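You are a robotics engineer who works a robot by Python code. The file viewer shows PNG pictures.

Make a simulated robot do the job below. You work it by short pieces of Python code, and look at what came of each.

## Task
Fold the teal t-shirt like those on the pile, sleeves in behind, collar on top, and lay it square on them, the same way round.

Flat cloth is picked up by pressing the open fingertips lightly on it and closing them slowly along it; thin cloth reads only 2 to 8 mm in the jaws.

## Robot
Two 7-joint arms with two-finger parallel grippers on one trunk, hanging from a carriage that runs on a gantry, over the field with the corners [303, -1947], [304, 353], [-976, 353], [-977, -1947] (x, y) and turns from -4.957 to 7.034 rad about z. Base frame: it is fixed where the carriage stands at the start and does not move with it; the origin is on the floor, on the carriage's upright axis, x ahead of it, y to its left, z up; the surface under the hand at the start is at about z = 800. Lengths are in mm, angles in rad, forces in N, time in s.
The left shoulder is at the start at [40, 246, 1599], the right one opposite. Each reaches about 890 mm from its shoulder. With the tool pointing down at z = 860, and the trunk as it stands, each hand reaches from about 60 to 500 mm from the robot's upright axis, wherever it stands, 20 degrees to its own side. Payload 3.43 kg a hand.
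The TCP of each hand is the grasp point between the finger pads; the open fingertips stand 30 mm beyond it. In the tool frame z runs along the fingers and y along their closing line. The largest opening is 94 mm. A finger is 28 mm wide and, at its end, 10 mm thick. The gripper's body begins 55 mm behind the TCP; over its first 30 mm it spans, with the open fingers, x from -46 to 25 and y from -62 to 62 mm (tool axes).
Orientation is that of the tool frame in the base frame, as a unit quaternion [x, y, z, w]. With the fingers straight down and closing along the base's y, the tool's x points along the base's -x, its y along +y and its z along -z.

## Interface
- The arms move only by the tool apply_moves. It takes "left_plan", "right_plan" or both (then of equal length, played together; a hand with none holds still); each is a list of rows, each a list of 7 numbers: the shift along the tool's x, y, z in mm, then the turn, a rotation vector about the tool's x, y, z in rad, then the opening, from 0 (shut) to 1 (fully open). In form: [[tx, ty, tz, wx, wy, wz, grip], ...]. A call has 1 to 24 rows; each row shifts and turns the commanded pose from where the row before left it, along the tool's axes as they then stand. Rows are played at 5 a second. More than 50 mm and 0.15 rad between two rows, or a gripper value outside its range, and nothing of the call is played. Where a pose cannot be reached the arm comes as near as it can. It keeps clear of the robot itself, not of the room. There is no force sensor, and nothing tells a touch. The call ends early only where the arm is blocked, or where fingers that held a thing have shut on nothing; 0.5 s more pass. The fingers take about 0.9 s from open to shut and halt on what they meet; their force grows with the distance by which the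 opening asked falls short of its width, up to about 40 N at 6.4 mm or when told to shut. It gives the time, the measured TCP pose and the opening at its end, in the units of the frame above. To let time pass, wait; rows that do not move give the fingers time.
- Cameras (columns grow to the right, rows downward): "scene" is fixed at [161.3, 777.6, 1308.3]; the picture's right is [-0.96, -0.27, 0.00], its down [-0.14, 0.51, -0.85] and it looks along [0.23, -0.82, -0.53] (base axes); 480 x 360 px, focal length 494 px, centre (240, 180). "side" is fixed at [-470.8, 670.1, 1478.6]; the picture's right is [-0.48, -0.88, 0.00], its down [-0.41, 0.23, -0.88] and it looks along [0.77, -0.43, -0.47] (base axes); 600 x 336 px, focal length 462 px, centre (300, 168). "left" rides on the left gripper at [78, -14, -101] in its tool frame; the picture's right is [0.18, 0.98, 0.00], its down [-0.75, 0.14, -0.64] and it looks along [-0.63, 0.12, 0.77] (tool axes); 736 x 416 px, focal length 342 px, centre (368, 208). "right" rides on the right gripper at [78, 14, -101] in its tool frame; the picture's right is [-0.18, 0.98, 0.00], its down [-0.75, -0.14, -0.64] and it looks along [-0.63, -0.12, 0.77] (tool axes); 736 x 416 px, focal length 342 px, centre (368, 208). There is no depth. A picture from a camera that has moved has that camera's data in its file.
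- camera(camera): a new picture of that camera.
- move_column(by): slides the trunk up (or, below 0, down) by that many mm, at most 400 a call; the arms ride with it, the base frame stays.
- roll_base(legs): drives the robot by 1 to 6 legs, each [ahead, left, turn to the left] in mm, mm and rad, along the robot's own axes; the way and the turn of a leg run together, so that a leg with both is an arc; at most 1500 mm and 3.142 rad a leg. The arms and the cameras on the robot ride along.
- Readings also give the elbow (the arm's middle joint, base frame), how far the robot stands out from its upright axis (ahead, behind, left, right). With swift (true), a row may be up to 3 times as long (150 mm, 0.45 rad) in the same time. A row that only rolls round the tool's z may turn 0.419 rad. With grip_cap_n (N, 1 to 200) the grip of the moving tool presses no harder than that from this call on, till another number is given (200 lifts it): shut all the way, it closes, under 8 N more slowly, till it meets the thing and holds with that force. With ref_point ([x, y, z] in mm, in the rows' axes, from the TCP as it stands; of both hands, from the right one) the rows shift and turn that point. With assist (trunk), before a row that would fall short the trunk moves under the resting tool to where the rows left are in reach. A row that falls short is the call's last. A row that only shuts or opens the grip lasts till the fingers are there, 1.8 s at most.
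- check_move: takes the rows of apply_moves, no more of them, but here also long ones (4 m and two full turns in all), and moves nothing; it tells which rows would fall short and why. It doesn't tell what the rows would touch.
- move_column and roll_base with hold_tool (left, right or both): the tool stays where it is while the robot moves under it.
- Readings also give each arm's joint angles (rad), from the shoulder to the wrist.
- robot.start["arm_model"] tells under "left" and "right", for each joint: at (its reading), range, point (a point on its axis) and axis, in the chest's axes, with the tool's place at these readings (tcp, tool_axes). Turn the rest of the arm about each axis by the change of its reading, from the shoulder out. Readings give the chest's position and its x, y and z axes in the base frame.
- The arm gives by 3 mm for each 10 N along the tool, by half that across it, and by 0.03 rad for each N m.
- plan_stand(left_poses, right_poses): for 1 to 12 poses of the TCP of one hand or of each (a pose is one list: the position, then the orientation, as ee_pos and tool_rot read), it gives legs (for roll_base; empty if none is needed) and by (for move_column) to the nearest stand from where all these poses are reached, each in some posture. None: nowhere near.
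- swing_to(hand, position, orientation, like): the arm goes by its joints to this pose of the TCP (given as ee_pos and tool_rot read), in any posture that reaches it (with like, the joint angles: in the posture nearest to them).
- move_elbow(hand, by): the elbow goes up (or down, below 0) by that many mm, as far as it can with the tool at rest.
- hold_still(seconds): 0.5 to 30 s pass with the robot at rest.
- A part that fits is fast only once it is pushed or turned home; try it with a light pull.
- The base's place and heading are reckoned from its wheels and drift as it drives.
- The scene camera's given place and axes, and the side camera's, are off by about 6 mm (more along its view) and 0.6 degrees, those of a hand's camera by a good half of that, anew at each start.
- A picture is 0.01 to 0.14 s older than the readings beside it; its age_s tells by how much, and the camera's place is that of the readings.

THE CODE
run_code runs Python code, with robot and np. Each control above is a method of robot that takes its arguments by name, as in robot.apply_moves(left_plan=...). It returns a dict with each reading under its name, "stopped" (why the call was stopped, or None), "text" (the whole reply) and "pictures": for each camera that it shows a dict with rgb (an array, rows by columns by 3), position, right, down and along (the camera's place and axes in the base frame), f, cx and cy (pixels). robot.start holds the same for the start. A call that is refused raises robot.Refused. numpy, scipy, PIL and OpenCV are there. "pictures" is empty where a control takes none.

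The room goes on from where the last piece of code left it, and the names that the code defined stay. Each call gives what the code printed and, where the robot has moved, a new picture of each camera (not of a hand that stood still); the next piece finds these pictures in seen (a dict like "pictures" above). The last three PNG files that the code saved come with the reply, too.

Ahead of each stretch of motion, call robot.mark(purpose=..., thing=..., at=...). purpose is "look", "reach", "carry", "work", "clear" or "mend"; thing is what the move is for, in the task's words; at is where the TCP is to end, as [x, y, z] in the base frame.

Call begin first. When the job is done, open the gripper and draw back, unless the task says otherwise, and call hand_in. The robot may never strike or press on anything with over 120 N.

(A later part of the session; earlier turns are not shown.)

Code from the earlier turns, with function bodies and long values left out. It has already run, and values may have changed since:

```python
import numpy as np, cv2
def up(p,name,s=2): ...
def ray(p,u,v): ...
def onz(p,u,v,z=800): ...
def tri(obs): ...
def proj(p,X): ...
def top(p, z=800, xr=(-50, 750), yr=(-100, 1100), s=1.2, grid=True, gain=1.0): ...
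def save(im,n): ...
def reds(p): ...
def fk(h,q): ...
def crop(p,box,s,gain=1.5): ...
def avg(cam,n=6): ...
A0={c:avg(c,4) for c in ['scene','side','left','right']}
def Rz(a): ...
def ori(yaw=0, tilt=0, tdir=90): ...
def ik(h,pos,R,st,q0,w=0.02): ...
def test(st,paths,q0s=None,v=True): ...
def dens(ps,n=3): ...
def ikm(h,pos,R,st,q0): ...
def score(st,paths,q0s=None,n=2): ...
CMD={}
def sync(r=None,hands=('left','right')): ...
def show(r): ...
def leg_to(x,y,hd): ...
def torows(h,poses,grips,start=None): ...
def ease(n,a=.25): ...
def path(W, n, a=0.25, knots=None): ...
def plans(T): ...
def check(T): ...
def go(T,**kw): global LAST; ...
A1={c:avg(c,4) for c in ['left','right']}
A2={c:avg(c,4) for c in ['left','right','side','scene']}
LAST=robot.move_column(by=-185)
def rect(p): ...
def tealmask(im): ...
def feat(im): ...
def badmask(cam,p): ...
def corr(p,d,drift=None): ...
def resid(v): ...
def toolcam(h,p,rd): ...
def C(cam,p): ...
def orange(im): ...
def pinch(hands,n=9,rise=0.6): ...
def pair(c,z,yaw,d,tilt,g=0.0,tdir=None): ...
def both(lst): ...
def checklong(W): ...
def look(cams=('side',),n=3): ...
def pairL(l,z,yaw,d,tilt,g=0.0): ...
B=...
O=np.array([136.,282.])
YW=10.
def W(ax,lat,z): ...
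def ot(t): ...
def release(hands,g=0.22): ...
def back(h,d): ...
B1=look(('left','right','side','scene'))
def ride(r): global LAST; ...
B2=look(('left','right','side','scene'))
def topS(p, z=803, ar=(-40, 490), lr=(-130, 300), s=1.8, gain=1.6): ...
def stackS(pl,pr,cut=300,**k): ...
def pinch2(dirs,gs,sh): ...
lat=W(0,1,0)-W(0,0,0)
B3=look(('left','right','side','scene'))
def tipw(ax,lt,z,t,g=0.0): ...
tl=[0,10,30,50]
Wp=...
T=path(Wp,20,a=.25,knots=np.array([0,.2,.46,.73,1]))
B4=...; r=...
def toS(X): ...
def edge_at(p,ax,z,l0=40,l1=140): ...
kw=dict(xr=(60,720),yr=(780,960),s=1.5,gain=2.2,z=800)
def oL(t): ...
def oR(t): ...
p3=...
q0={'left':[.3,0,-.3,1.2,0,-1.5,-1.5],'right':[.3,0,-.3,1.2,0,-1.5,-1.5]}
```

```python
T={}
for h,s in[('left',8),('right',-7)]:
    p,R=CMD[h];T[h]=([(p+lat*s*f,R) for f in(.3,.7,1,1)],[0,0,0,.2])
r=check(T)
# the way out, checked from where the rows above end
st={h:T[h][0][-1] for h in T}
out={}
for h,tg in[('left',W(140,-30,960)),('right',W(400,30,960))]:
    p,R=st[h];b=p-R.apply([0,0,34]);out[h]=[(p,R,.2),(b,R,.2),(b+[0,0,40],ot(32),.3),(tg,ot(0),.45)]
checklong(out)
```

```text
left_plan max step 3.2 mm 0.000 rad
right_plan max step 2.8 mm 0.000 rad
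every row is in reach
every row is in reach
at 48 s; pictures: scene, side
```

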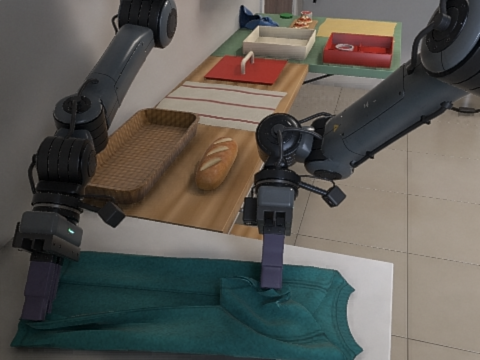

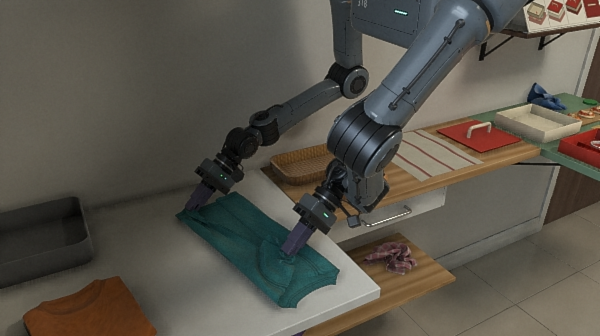

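```python
robot.mark(purpose='clear',thing='teal t-shirt',at=[float(x) for x in out['left'][2][0]])
r=go(T)
T=path({h:[out[h][1],(out[h][2][0]+[0,0,15],ot(30),.3)] for h in out},8,a=.4);r=check(T)
if 'every row' in r['text']:
    r=go(T)
    B5=look(('left','right','side','scene'))
    save(np.hstack([topS(B5['side'],z=807),topS(B5['scene'],z=807)]),'b.png')
    crop(B5['side'],(100,120,440,336),4,1.6).save('a.png')
```

```text
t 49.2 stopped None base [296.0, -38.8, 1.518] chest z 1414.3
  left [265.0, 278.8, 847.7] d [-2.4 -1.   1.4] dR [-0.004 -0.003 -0.012] gap 19.2 q [0.857, 0.075, -2.531, 1.559, 1.093, -1.655, 0.012] el [58.0, 254.0, 1173.0]
  right [549.5, 398.6, 842.6] d [-0.5 -0.1 -0.7] dR [0.002 0.001 0.   ] gap 19.2 q [-0.3, 0.159, -0.065, 1.632, -0.194, -0.428, 1.677] el [592.0, -85.0, 1085.0]
left_plan max step 19.9 mm 0.079 rad
right_plan max step 19.9 mm 0.079 rad
every row is in reach
t 51.9 stopped None base [296.0, -38.8, 1.518] chest z 1413.5
  left [268.9, 253.9, 924.1] d [-3.  -0.2  1. ] dR [-0.006  0.001 -0.004] gap 27.3 q [0.688, 0.433, -1.941, 1.995, 0.695, -1.655, -0.168] el [-52.0, 214.0, 1159.0]
  right [553.2, 372.7, 919.8] d [-1.4 -0.3 -0.3] dR [ 0.001 -0.003 -0.001] gap 29.4 q [-0.265, 0.147, 0.038, 1.948, -0.552, -1.098, 1.948] el [592.0, -74.0, 1082.1]
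at 52 s; pictures: scene, right, left, side, b.png, a.png
```

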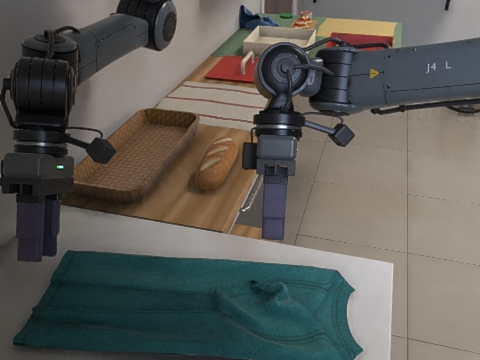

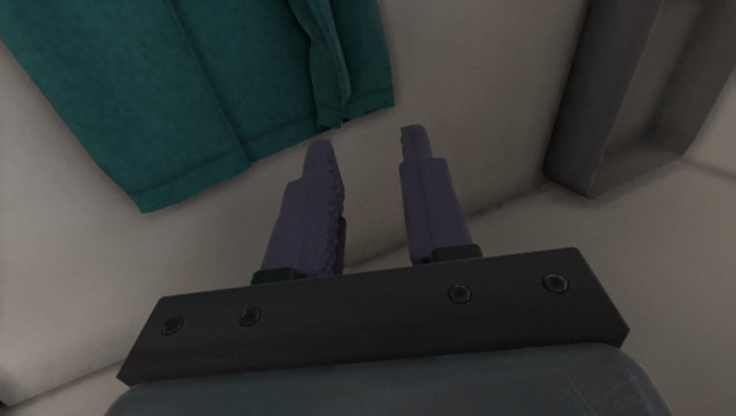

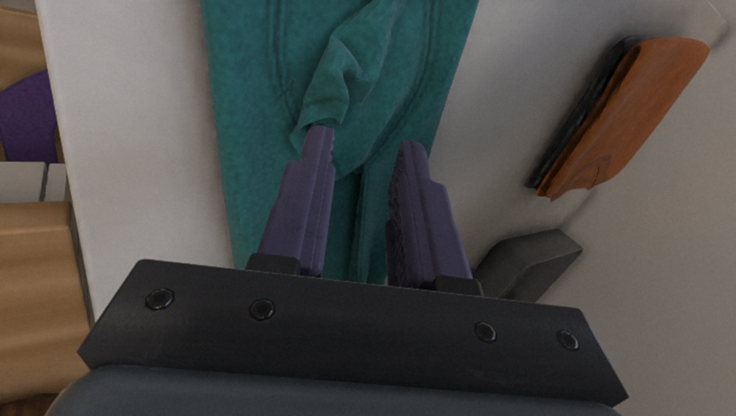

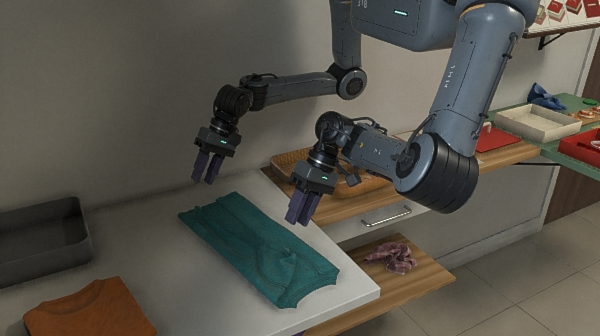

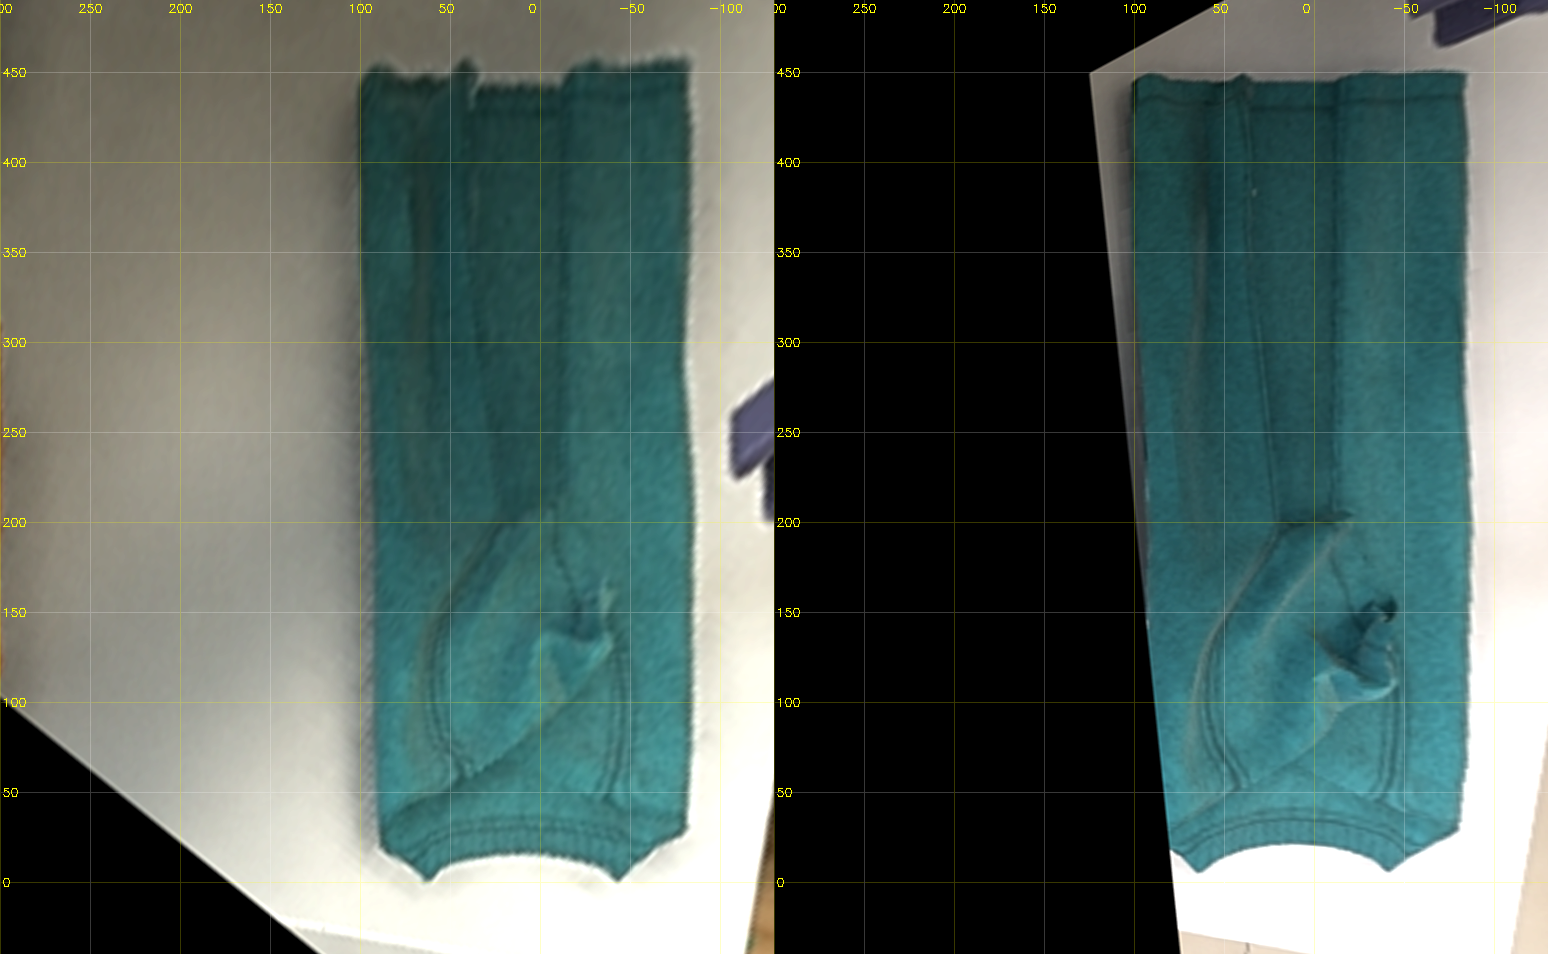

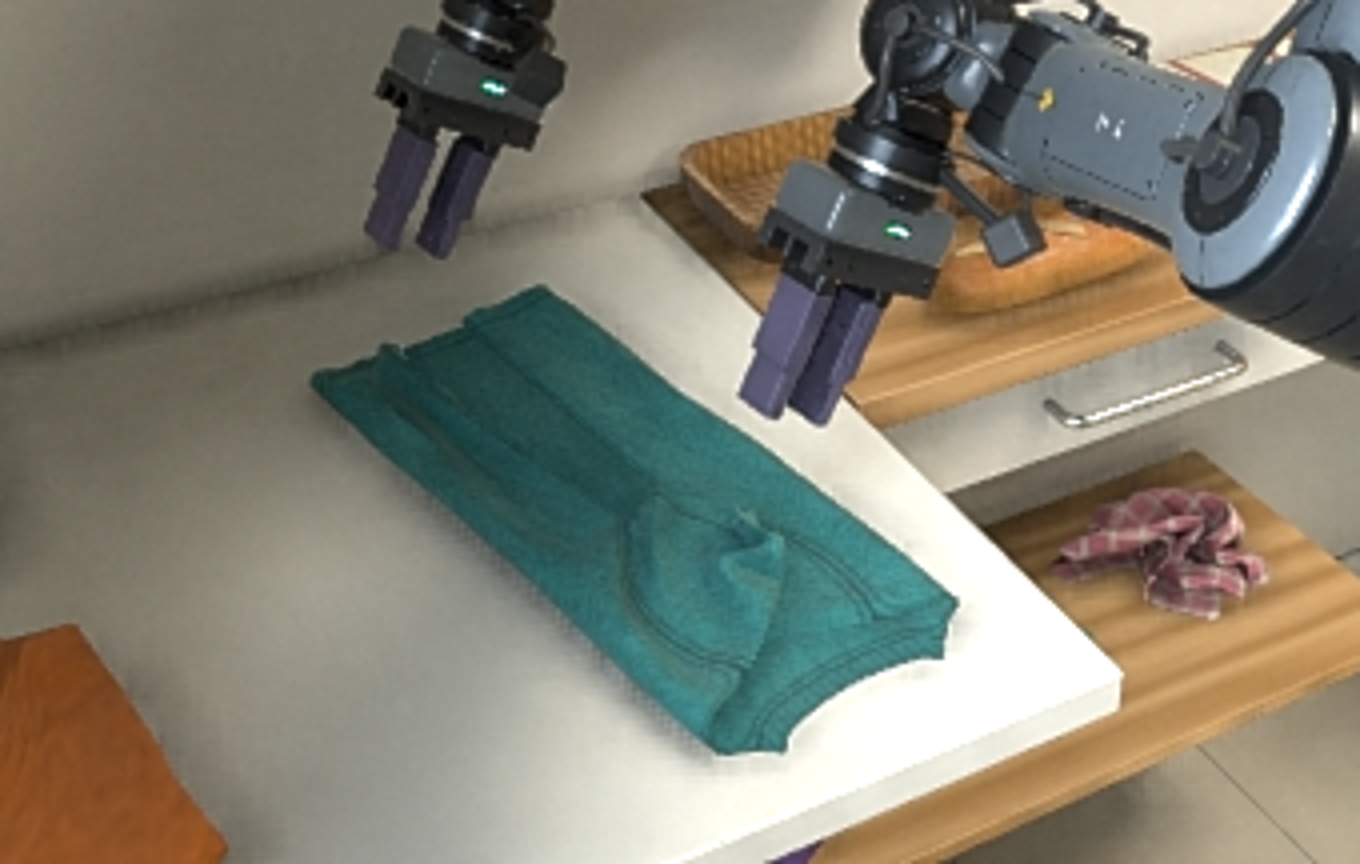

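```python
save(np.hstack([np.array(crop(B5['left'],(240,0,440,200),4,2.0)),np.array(crop(B5['scene'],(210,255,310,355),8,2.2))]),'a.png')
crop(B5['right'],(240,0,440,160),4,2.5).save('b.png')
k=dict(ar=(40,230),lr=(-90,100),s=2.6,gain=2)
save(np.vstack([np.hstack([topS(B5[c],z=z,**k) for c in['left','scene','side']]) for z in(812,825)]),'c.png')
```

```text
at 52 s; pictures: a.png, b.png, c.png
```

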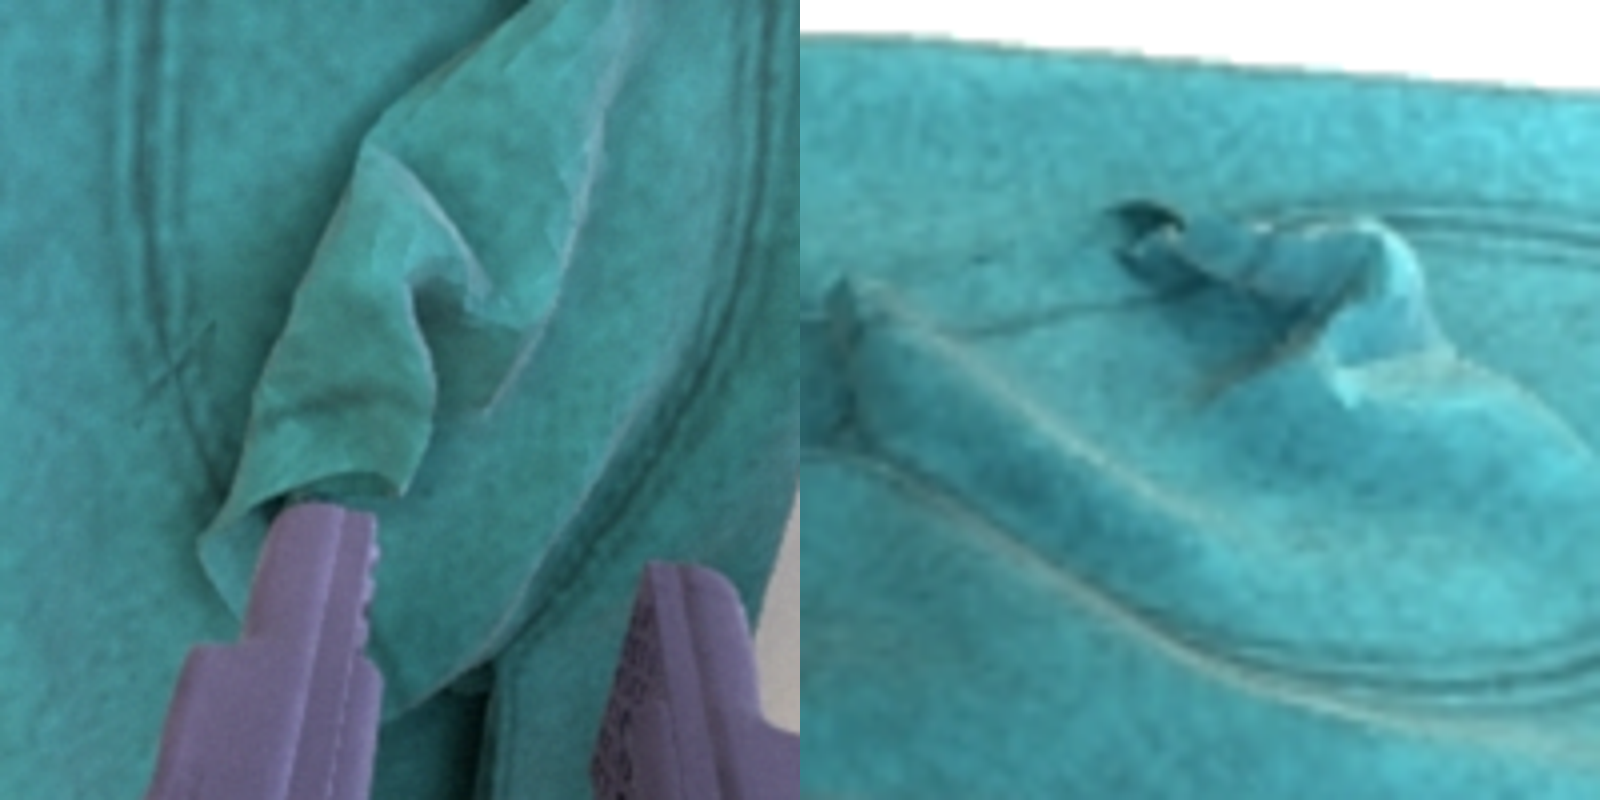

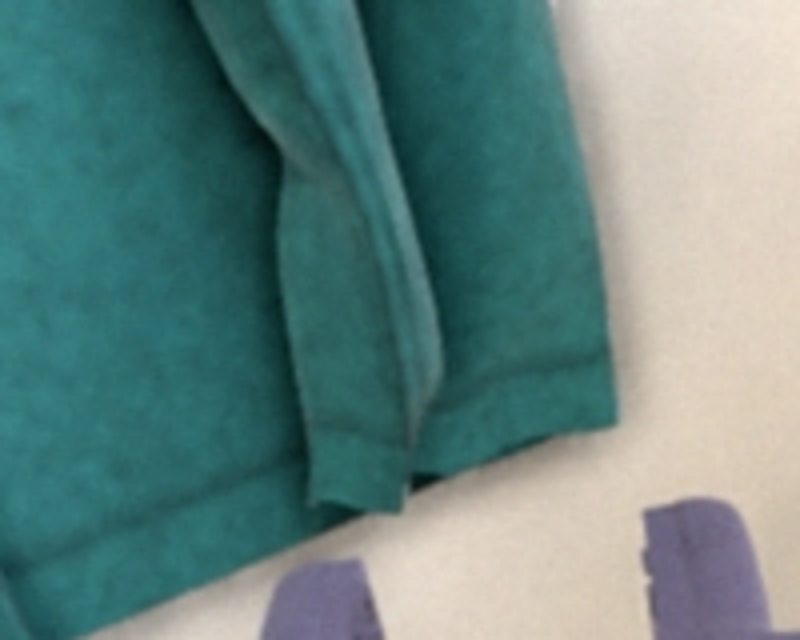

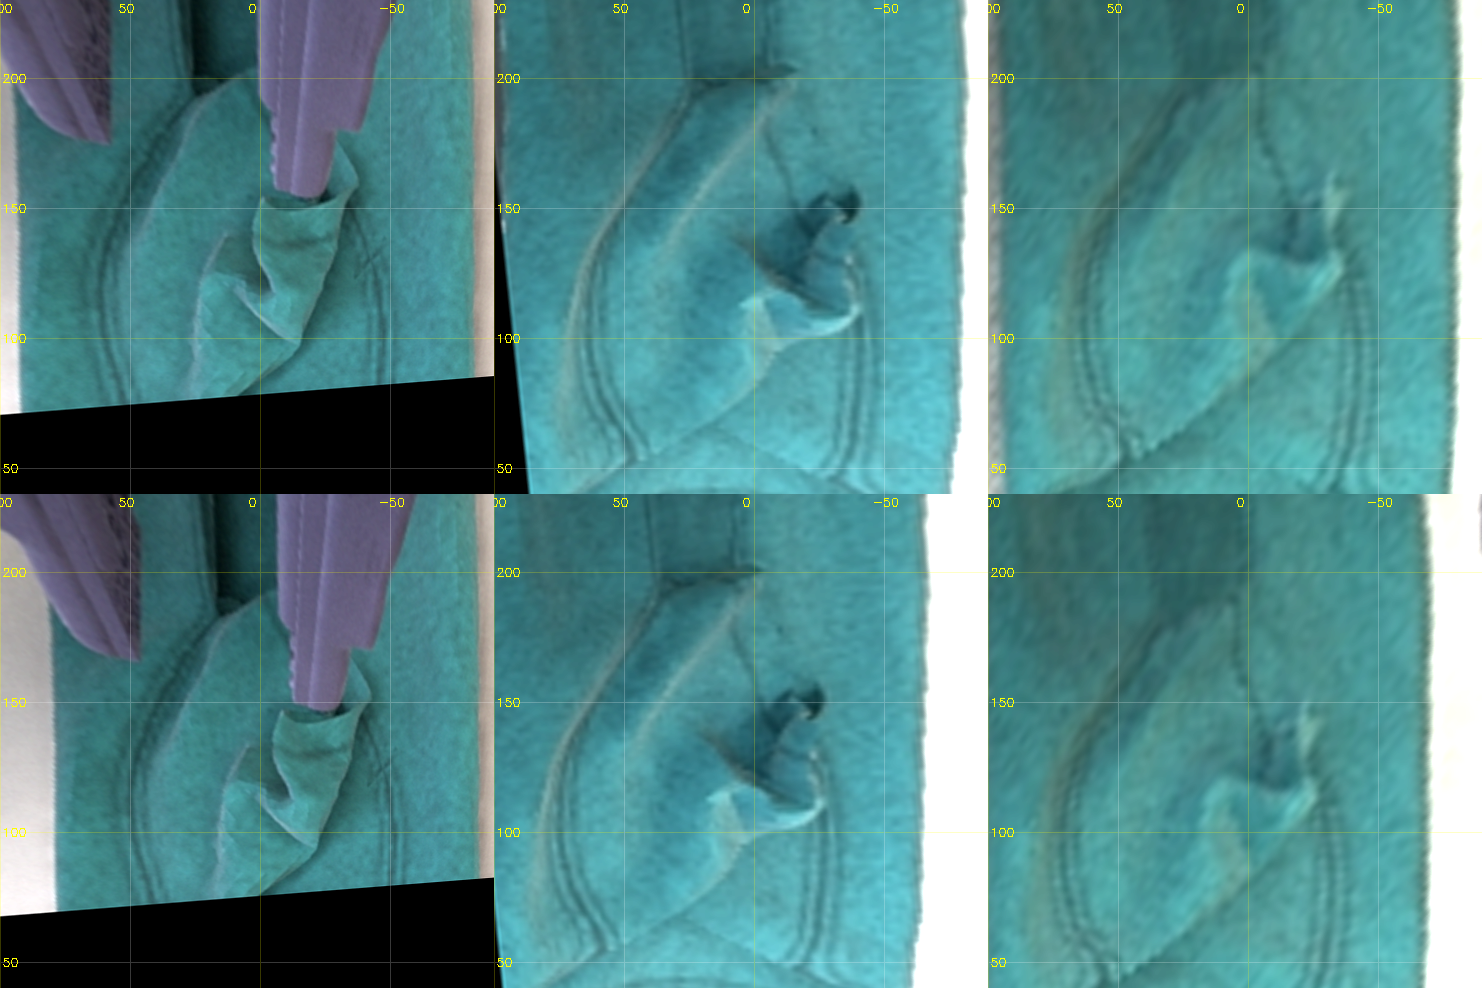

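```python
Wp={'left':[tipw(124,a,b,30,0.03) for a,b in[(22,850),(27,822),(4,817),(-30,815.5),(-52,815),(-66,820),(-70,860)]],
    'right':[tipw(424,a,b,30,0.03) for a,b in[(68,846),(72,817),(58,813),(42,812.5),(30,812.5),(20,816),(14,856)]]}
T=path(Wp,22,a=.12,knots=np.array([0,.2,.33,.46,.62,.74,.85,1]));r=check(T)
if 'every row' in r['text']:
    robot.mark(purpose='work',thing='teal t-shirt sleeve',at=[float(x) for x in Wp['left'][-2][0]])
    r=go(T)
    B6=look(('left','right','side','scene'))
    save(np.hstack([topS(B6['side'],z=807),topS(B6['scene'],z=807)]),'b.png')
    save(np.hstack([np.array(crop(B6['left'],(280,0,520,200),4,2.0)),np.array(crop(B6['right'],(280,0,480,200),4,2.2))]),'a.png')
```

```text
left_plan max step 20.9 mm 0.000 rad
right_plan max step 16.0 mm 0.000 rad
every row is in reach
t 56.7 stopped None base [296.0, -38.8, 1.518] chest z 1413.8
  left [270.0, 219.2, 887.3] d [-2.9 -0.6  1.3] dR [-0.005 -0.005 -0.004] gap 2.8 q [0.702, 0.346, -2.131, 1.904, 0.89, -1.623, -0.168] el [-26.0, 218.0, 1153.0]
  right [553.4, 353.5, 880.6] d [-0.3 -1.1 -1.4] dR [-0.004 -0.004  0.001] gap 2.2 q [-0.321, 0.222, -0.045, 1.885, -0.407, -0.977, 1.911] el [613.0, -92.0, 1090.0]
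at 57 s; pictures: scene, right, left, side, b.png, a.png
```

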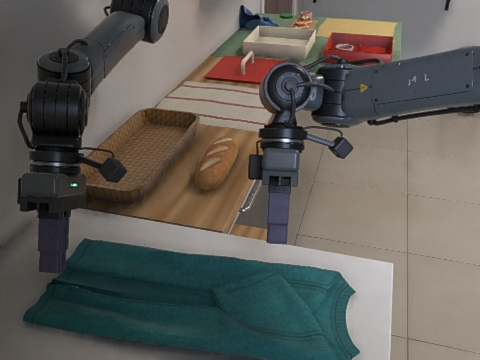

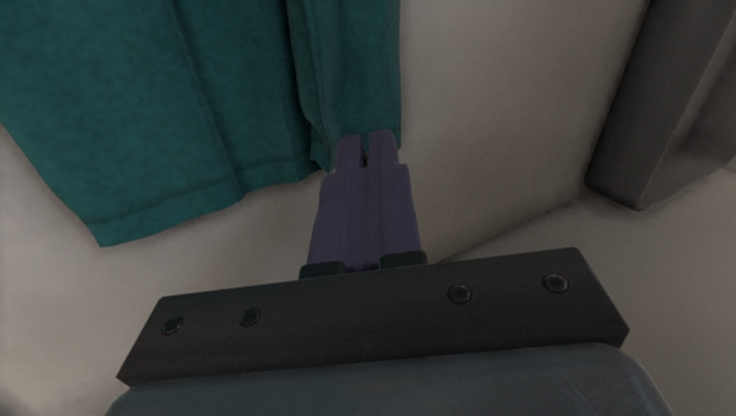

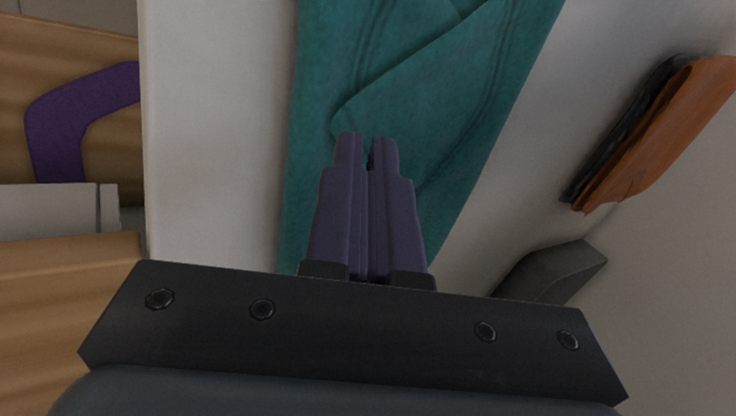

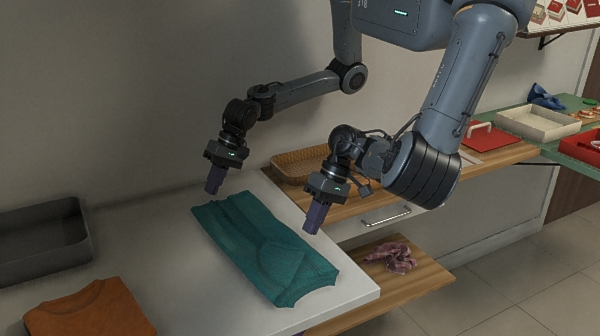

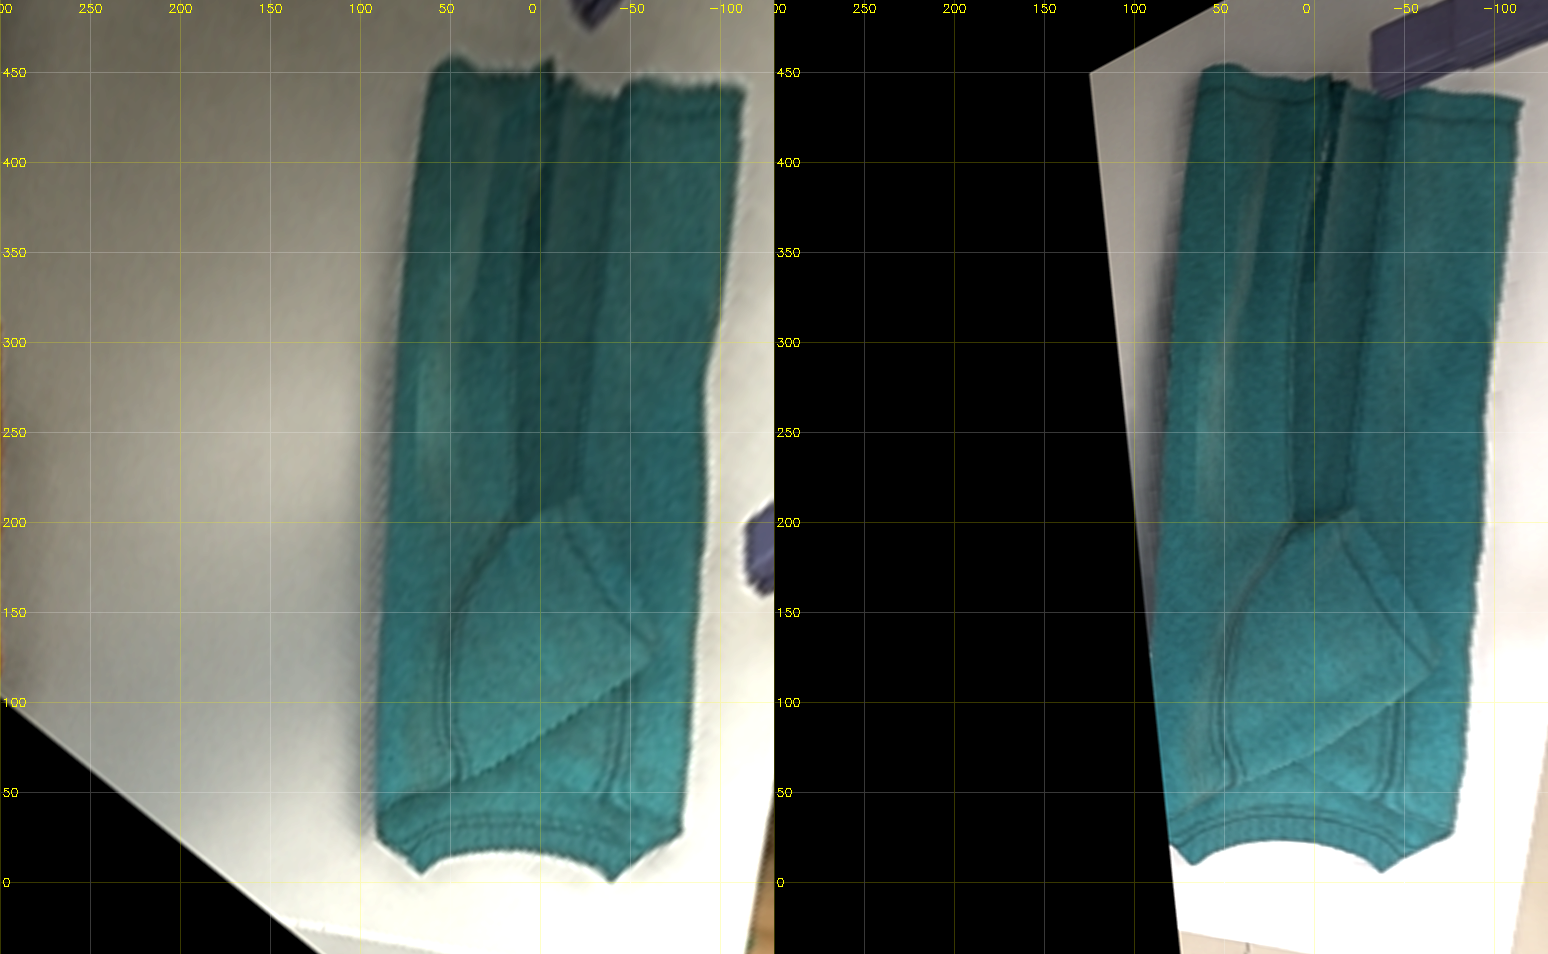

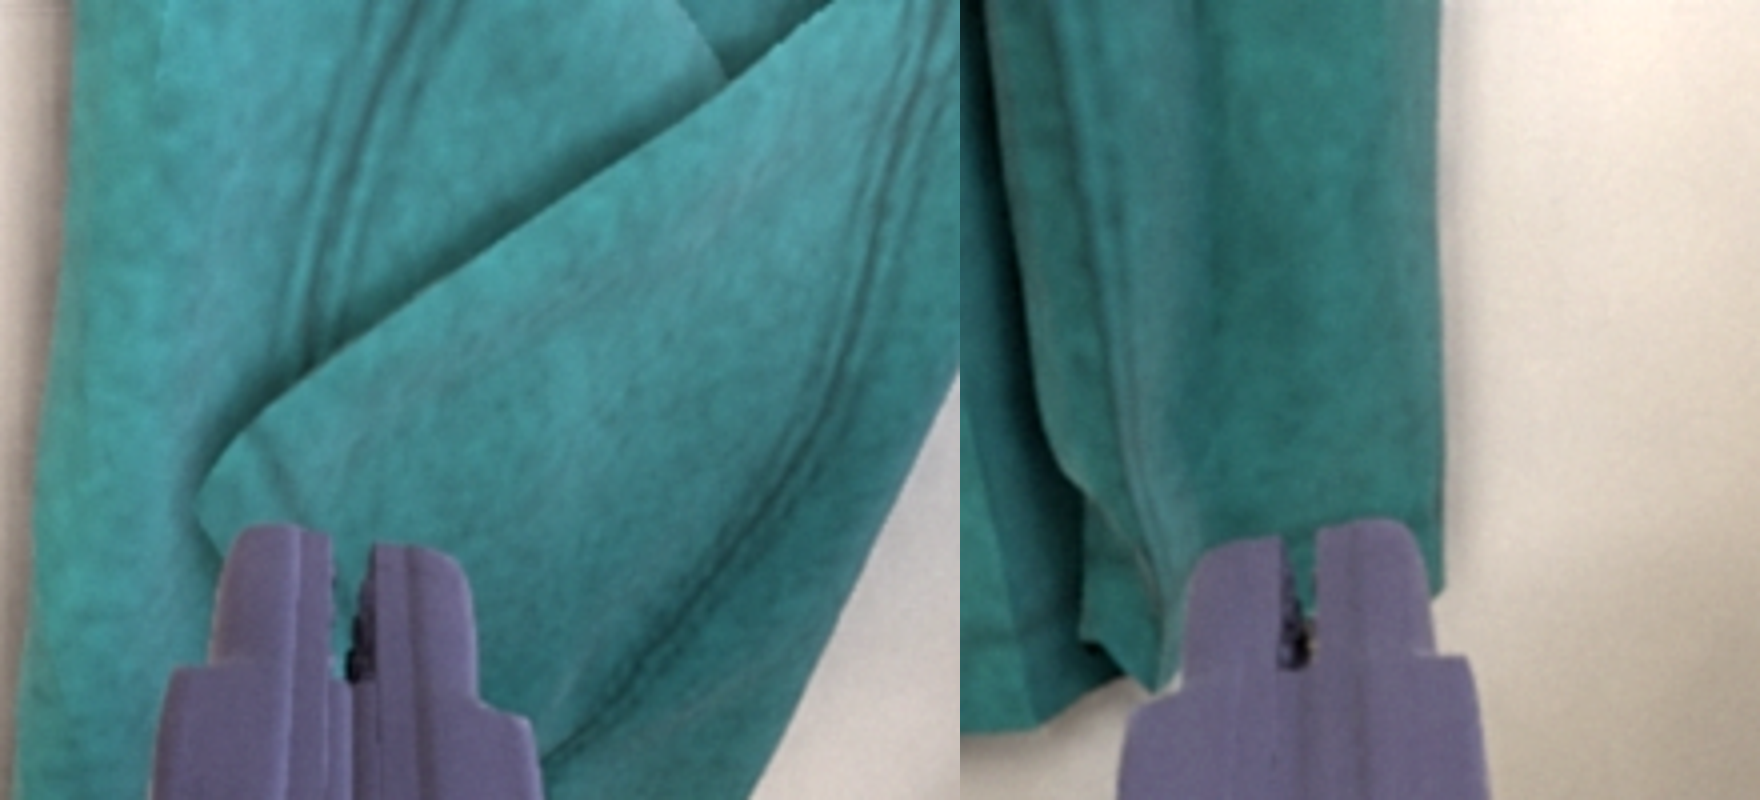

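```python
PO=W(80,396,0)[:2].copy();PY=10.   # middle of the pile's near (fold) edge and its heading
def WP(ax,lt,z):
    a=np.radians(PY);return np.array([PO[0]+ax*np.cos(a)-lt*np.sin(a),PO[1]+ax*np.sin(a)+lt*np.cos(a),z])
O=W(3,11,0)[:2].copy();YW=5.4;print(O,PO)
lat=W(0,1,0)-W(0,0,0);axv=W(1,0,0)-W(0,0,0)
def oL(t,y=None): y=YW if y is None else y;return ori(y-90,t,y)
def oR(t,y=None): y=YW if y is None else y;return ori(y+90,t,y)
def ikbest(h,pos,R,st):
    best=None
    for q0 in([.3,0,-.3,1.2,0,-1.5,0],[.5,.5,-1.2,1.6,0,-1.5,0],[.3,.2,.5,1.4,0,-1.2,0]):
        for q7 in(-1.5,1.5):
            q0=list(q0);q0[6]=q7;r=ikm(h,pos,R,st,np.array(q0));c=r[1]+100*r[2]-3*min(r[4],.3)+.3*abs(r[0][2])
            if best is None or c<best[0]:best=(c,r)
    return best[1]
def sc2(st,P):
    return [tuple(map(str,r)) for r in score(st,P,{h:ikbest(h,*P[h][0],st)[0] for h in P},n=2)]
p3={h:[(W(422,l,834),o(0)),(W(340,l,935),o(0)),(W(240,l,990),o(10)),(W(130,l,935),o(22)),(W(48,l,855),o(30)),(W(100,l,920),o(15)),(W(225,l,836),o(0))] for h,l,o in[('left',66,oL),('right',-66,oR)]}
for ax in[-140,-170,-200]:
    for tz in[1370,1414]:
        b=W(ax,0,0);print(ax,tz,sc2((b[0],b[1],np.radians(YW),tz),p3))
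p4={h:[(WP(205,l,1060),o(25,PY)),(WP(100,l,960),o(38,PY)),(WP(-3,l,868),o(50,PY)),(WP(-40,l,910),o(45,PY))] for h,l,o in[('left',55,oL),('right',-70,oR)]}
for bx in[-100,-200,-300]:
    for hd in[20,35,50]:
        for tz in[1330,1414]:
            print(bx,hd,tz,sc2((bx,345,np.radians(hd),tz),p4))
save(np.hstack([topS(B6['side'],z=809,lr=(-130,130),s=2),topS(B6['scene'],z=809,lr=(-130,130),s=2),topS(B6['right'],z=809,lr=(-130,130),s=2)]),'b.png')
```

```text
[137.0442933  293.35382982] [146.01994188 685.87572441]
-140 1370 [('l', '0.07', '18.2', '0.1', '551', '708'), ('r', '0.07', '18.1', '0.1', '563', '267')]
-140 1414 [('l', '0.18', '18.4', '0.1', '551', '701'), ('r', '0.18', '18.4', '0.1', '563', '267')]
-170 1370 [('l', '0.08', '18.0', '0.1', '551', '710'), ('r', '0.08', '18.0', '0.1', '563', '267')]
-170 1414 [('l', '0.19', '16.1', '0.1', '550', '708'), ('r', '0.19', '16.1', '0.1', '563', '267')]
-200 1370 [('l', '0.11', '15.3', '0.1', '550', '710'), ('r', '0.11', '15.3', '0.1', '563', '267')]
-200 1414 [('l', '0.02', '16.4', '19.2', '542', '643'), ('r', '0.02', '16.4', '19.1', '553', '276')]
-100 20 1330 [('l', '0.02', '9.4', '21.7', '282', '765'), ('r', '0.13', '3.6', '0.0', '303', '642')]
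-100 20 1414 [('l', '0.16', '4.9', '0.0', '282', '765'), ('r', '0.12', '3.7', '0.0', '303', '642')]
-100 35 1330 [('l', '0.02', '6.4', '0.1', '282', '765'), ('r', '0.02', '3.5', '0.6', '303', '642')]
-100 35 1414 [('l', '0.23', '3.8', '0.0', '282', '765'), ('r', '0.2', '4.0', '0.0', '303', '642')]
-100 50 1330 [('l', '0.32', '5.5', '0.0', '282', '851'), ('r', '0.02', '3.7', '12.3', '305', '637')]
-100 50 1414 [('l', '0.36', '5.1', '0.0', '282', '817'), ('r', '0.09', '4.3', '0.0', '303', '642')]
-200 20 1330 [('l', '0.2', '4.7', '0.0', '282', '765'), ('r', '0.1', '3.8', '0.0', '303', '642')]
-200 20 1414 [('l', '0.34', '3.7', '0.1', '282', '765'), ('r', '0.15', '4.0', '0.0', '303', '642')]
-200 35 1330 [('l', '0.17', '4.1', '0.0', '282', '765'), ('r', '0.15', '3.9', '0.0', '303', '642')]
-200 35 1414 [('l', '0.23', '3.8', '0.0', '282', '765'), ('r', '0.33', '4.4', '0.0', '316', '642')]
-200 50 1330 [('l', '0.06', '5.9', '0.0', '282', '793'), ('r', '0.05', '4.2', '0.0', '303', '642')]
-200 50 1414 [('l', '0.03', '5.0', '0.0', '282', '769'), ('r', '0.22', '4.4', '0.0', '303', '642')]
-300 20 1330 [('l', '0.33', '3.5', '0.0', '282', '765'), ('r', '0.04', '4.5', '0.1', '303', '642')]
-300 20 1414 [('l', '0.36', '3.9', '0.0', '282', '765'), ('r', '0.02', '5.6', '6.0', '298', '635')]
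-300 35 1330 [('l', '0.09', '6.9', '0.2', '281', '781'), ('r', '0.31', '4.1', '0.0', '303', '642')]
-300 35 1414 [('l', '0.09', '6.9', '10.3', '268', '776'), ('r', '0.33', '4.3', '0.0', '303', '642')]
-300 50 1330 [('l', '0.02', '4.5', '48.4', '211', '764'), ('r', '0.22', '4.6', '0.0', '303', '642')]
-300 50 1414 [('l', '0.02', '4.0', '59.2', '202', '751'), ('r', '0.39', '5.0', '0.0', '308', '642')]
at 57 s; pictures: b.png
```

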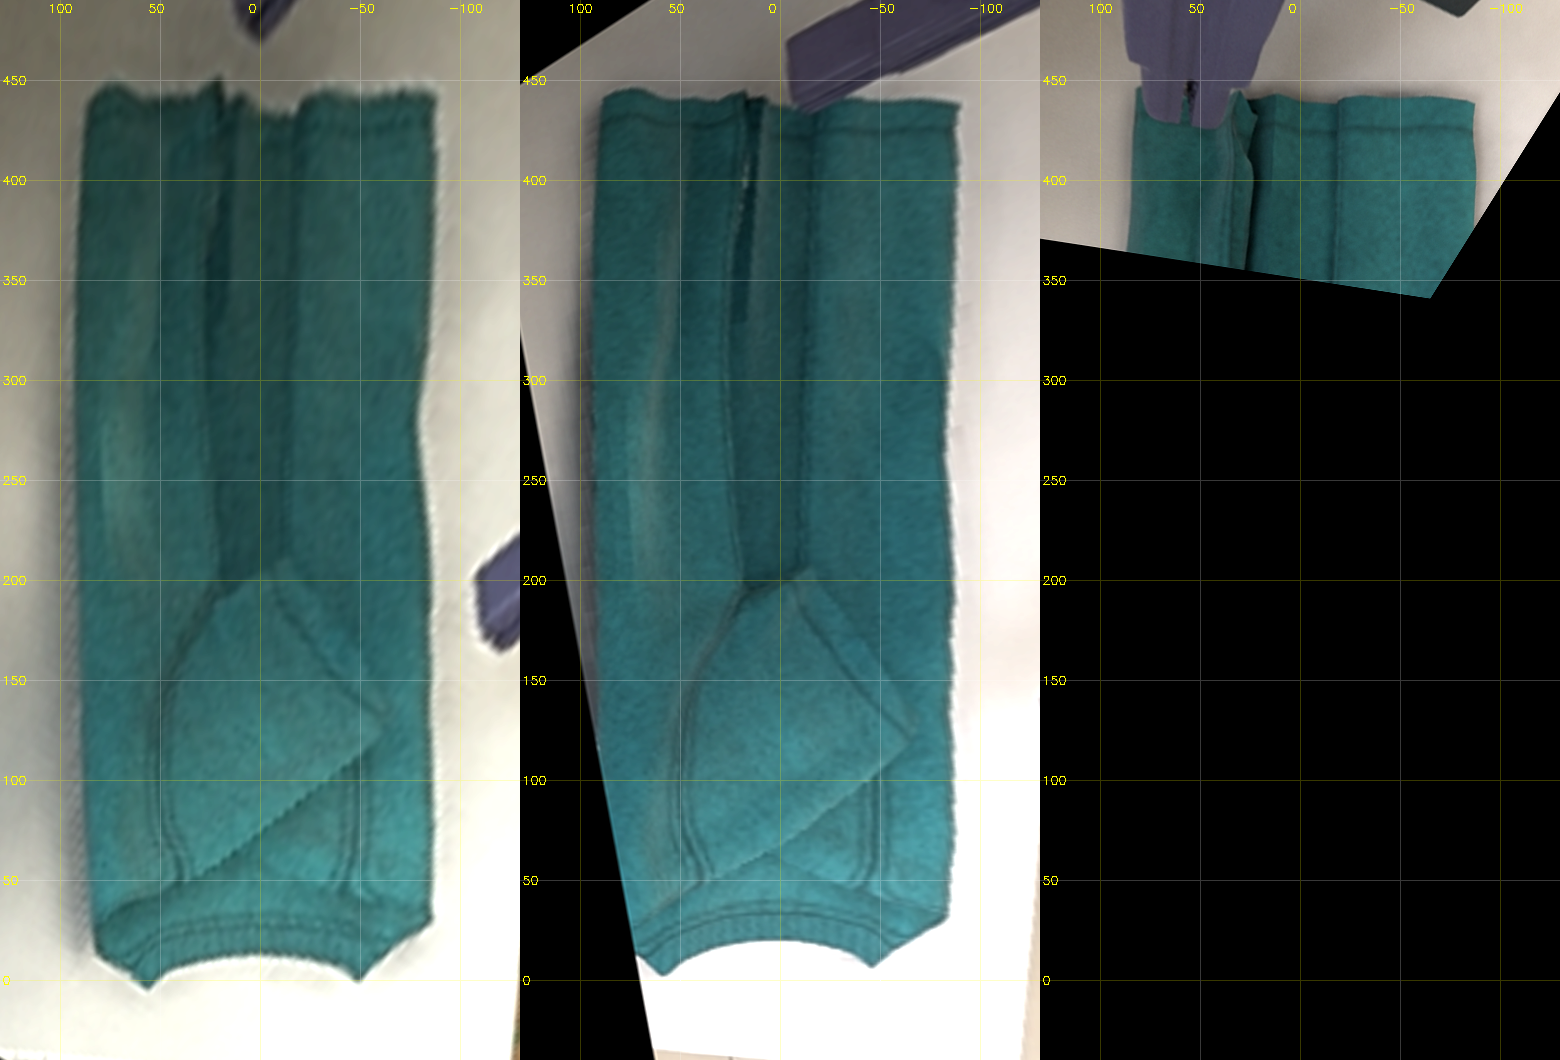

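```python
b=W(-170,0,0);ST3=(b[0],b[1],np.radians(YW),1414);print(ST3)
for h in p3:
    q=ikbest(h,*p3[h][0],ST3)[0]
    for pos,R in dens(p3[h],2):
        q,ep,er,pts,m=ikm(h,pos,R,ST3,q);print(h,toS(pos).round(0),q.round(2),pts[3].round(0))
# hover poses at the new stand, seen from the present one
c0=np.array(LAST['chest position']);h0=np.arctan2(LAST['chest axes'][0][1],LAST['chest axes'][0][0]);D=Rz(h0-ST3[2])
def fromstand(p,R): return D.apply(np.array(p)-[ST3[0],ST3[1],0])+[c0[0],c0[1],0],D*R
Wp={'left':[(*fromstand(W(418,72,925),oL(0)),0.4)],'right':[(*fromstand(W(418,-72,925),oR(0)),0.4)]}
print({h:w[0][0].round(0) for h,w in Wp.items()},(Wp['right'][0][1]*CMD['right'][1].inv()).as_rotvec())
T=path(Wp,24,a=.15);r=check(T)
```

```text
(np.float64(-32.20124067782322), np.float64(277.3554165519877), np.float64(0.0942477796076938), 1414)
left [422.  66. 834.] [ 0.77 -0.21 -0.25  0.37 -0.07 -1.16 -1.18] [ 241.  472. 1198.]
left [381.  66. 884.] [ 0.46 -0.14 -0.29  1.03 -0.15 -1.51 -1.1 ] [ 164.  487. 1128.]
left [340.  66. 935.] [ 0.32 -0.13 -0.31  1.37 -0.12 -1.71 -1.11] [ 121.  487. 1105.]
left [290.  66. 962.] [ 0.16 -0.05 -0.41  1.68 -0.08 -1.76 -1.07] [  68.  505. 1085.]
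left [240.  66. 990.] [ 0.04  0.06 -0.52  1.93 -0.07 -1.79 -0.97] [  26.  534. 1076.]
left [185.  66. 962.] [-0.03  0.29 -0.73  2.05 -0.04 -1.63 -0.75] [  -9.  602. 1083.]
left [130.  66. 935.] [ 0.17  0.57 -1.19  2.11  0.04 -1.5  -0.36] [  31.  690. 1120.]
left [ 89.  66. 895.] [ 0.57  0.61 -1.82  2.06  0.23 -1.44 -0.02] [ 120.  708. 1160.]
left [ 48.  66. 855.] [ 0.81  0.4  -2.3   1.96  0.33 -1.46  0.33] [ 192.  658. 1179.]
left [ 74.  66. 888.] [ 0.44  0.62 -1.68  2.05  0.12 -1.43 -0.03] [  90.  709. 1147.]
left [100.  66. 920.] [-0.01  0.5  -1.05  2.1   0.08 -1.53 -0.54] [ -17.  667. 1104.]
left [162.  66. 878.] [-0.12  0.2  -0.65  1.84 -0.06 -1.52 -0.84] [ -34.  572. 1077.]
left [225.  66. 836.] [ 0.03 -0.   -0.45  1.49 -0.14 -1.52 -0.98] [  23.  515. 1076.]
right [422. -66. 834.] [ 0.77 -0.21 -0.25  0.37 -0.07 -1.16 -1.18] [ 273.  137. 1198.]
right [381. -66. 884.] [ 0.46 -0.14 -0.29  1.03 -0.15 -1.51 -1.1 ] [ 200.  108. 1128.]
right [340. -66. 935.] [ 0.32 -0.13 -0.31  1.37 -0.12 -1.71 -1.11] [ 157.  100. 1105.]
right [290. -66. 962.] [ 0.16 -0.05 -0.41  1.68 -0.08 -1.76 -1.07] [ 109.   72. 1085.]
right [240. -66. 990.] [ 0.04  0.06 -0.52  1.93 -0.07 -1.79 -0.98] [  73.   36. 1076.]
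right [185. -66. 962.] [-0.03  0.29 -0.73  2.05 -0.04 -1.63 -0.75] [  51.  -38. 1082.]
right [130. -66. 935.] [ 0.17  0.57 -1.19  2.11  0.05 -1.5  -0.36] [ 107. -117. 1120.]
right [ 89. -66. 895.] [ 0.57  0.61 -1.82  2.06  0.23 -1.44 -0.03] [ 198. -117. 1160.]
right [ 48. -66. 855.] [ 0.81  0.4  -2.3   1.96  0.33 -1.46  0.33] [ 259.  -55. 1179.]
right [ 74. -66. 888.] [ 0.44  0.62 -1.68  2.05  0.13 -1.43 -0.03] [ 169. -124. 1147.]
right [100. -66. 920.] [-0.01  0.5  -1.05  2.1   0.09 -1.53 -0.54] [  55. -102. 1104.]
right [163. -66. 878.] [-0.12  0.2  -0.65  1.84 -0.05 -1.53 -0.84] [  21.  -13. 1077.]
right [225. -66. 836.] [ 0.03 -0.   -0.45  1.49 -0.14 -1.52 -0.98] [  66.   54. 1076.]
{'left': array([257., 552., 925.]), 'right': array([401., 544., 925.])} [ 0.04529106 -0.75897646  2.81885757]
left_plan max step 15.6 mm 0.027 rad
right_plan max step 11.5 mm 0.136 rad
every row is in reach
at 57 s; pictures: scene, side
```

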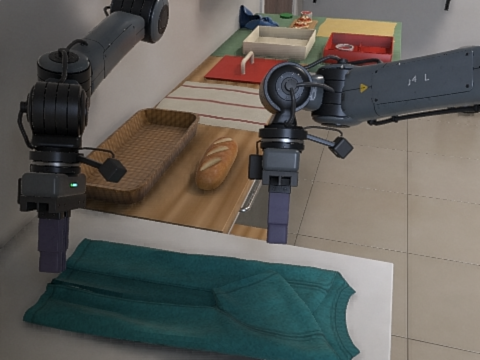

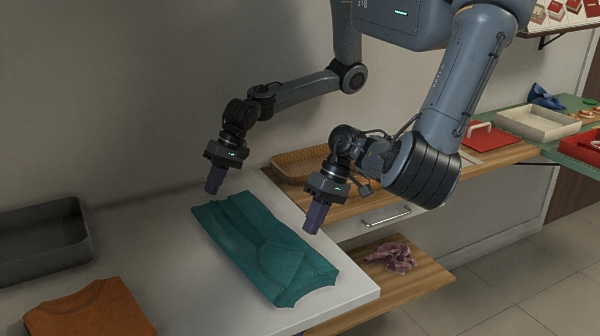

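```python
robot.mark(purpose='reach',thing='teal t-shirt hem',at=[float(x) for x in W(418,66,834)])
T=path(Wp,23,a=.15);r=go(T)
B7=look(('left','right'))
lg=leg_to(ST3[0],ST3[1]-3,ST3[2]);print(lg)
if r['stopped'] is None:
    ride(robot.roll_base(legs=[lg]));print(LAST['text'])
    B8=look(('left','right','side','scene'))
    save(np.hstack([topS(B8[c],z=808,ar=(250,500),lr=(-130,130),s=2.2) for c in['left','right','side']]),'a.png')
```

```text
t 61.8 stopped None base [296.0, -38.8, 1.518] chest z 1414.0
  left [257.0, 551.1, 925.4] d [-0.  -0.5  0.4] dR [ 0.     0.002 -0.005] gap 37.2 q [0.565, -0.175, -0.271, 0.974, 0.086, -1.564, -1.34] el [131.0, 213.0, 1150.0]
  right [400.2, 542.9, 924.4] d [-0.6 -0.7 -0.6] dR [ 0.004 -0.    -0.001] gap 35.6 q [1.005, -0.023, -0.866, 0.485, -1.243, -0.838, 0.148] el [529.0, 285.0, 1250.0]
[-1.3492209531102743, 494.3378662278803, -1.4237522203923063]
t 65.5 stopped None base [-28.1, 273.7, 0.092] chest z 1414.0
  left [551.5, 395.2, 925.4] d [-0.6  0.1  0.4] dR [ 0.003  0.    -0.005] gap 37.2 q [0.564, -0.175, -0.272, 0.976, 0.087, -1.564, -1.34] el [199.0, 471.0, 1149.0]
  right [563.9, 252.4, 924.5] d [-0.7  0.8 -0.5] dR [ 0.002 -0.004 -0.004] gap 35.6 q [1.005, -0.023, -0.864, 0.487, -1.243, -0.838, 0.15] el [326.0, 87.0, 1250.0]
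time: 65.5
left_ee_pos: [551.5, 395.2, 925.4]
left_tool_rot: [0.678, 0.736, 0.001, -0.001]
left_finger_gap: 37.2
left_joint angles: [0.564, -0.175, -0.272, 0.976, 0.087, -1.564, -1.34]
left_elbow: [199.0, 471.0, 1149.0]
right_ee_pos: [563.9, 252.4, 924.5]
right_tool_rot: [0.736, -0.677, 0.001, -0.002]
right_finger_gap: 35.6
right_joint angles: [1.005, -0.023, -0.864, 0.487, -1.243, -0.838, 0.15]
right_elbow: [326.0, 87.0, 1250.0]
trunk travel left (down, up): [-567.0, 214.0]
robot x, y, heading: [-28.1, 273.7, 0.092]
stands out: [640.0, 90.0, 310.0, 320.0]
chest position: [-27.4, 272.2, 1414.0]
chest axes: [[0.9962, 0.087, 0.0002], [-0.087, 0.9962, 0.0003], [-0.0001, -0.0003, 1.0]]
cut short: leg 1
at 66 s; pictures: scene, right, left, side, a.png
```

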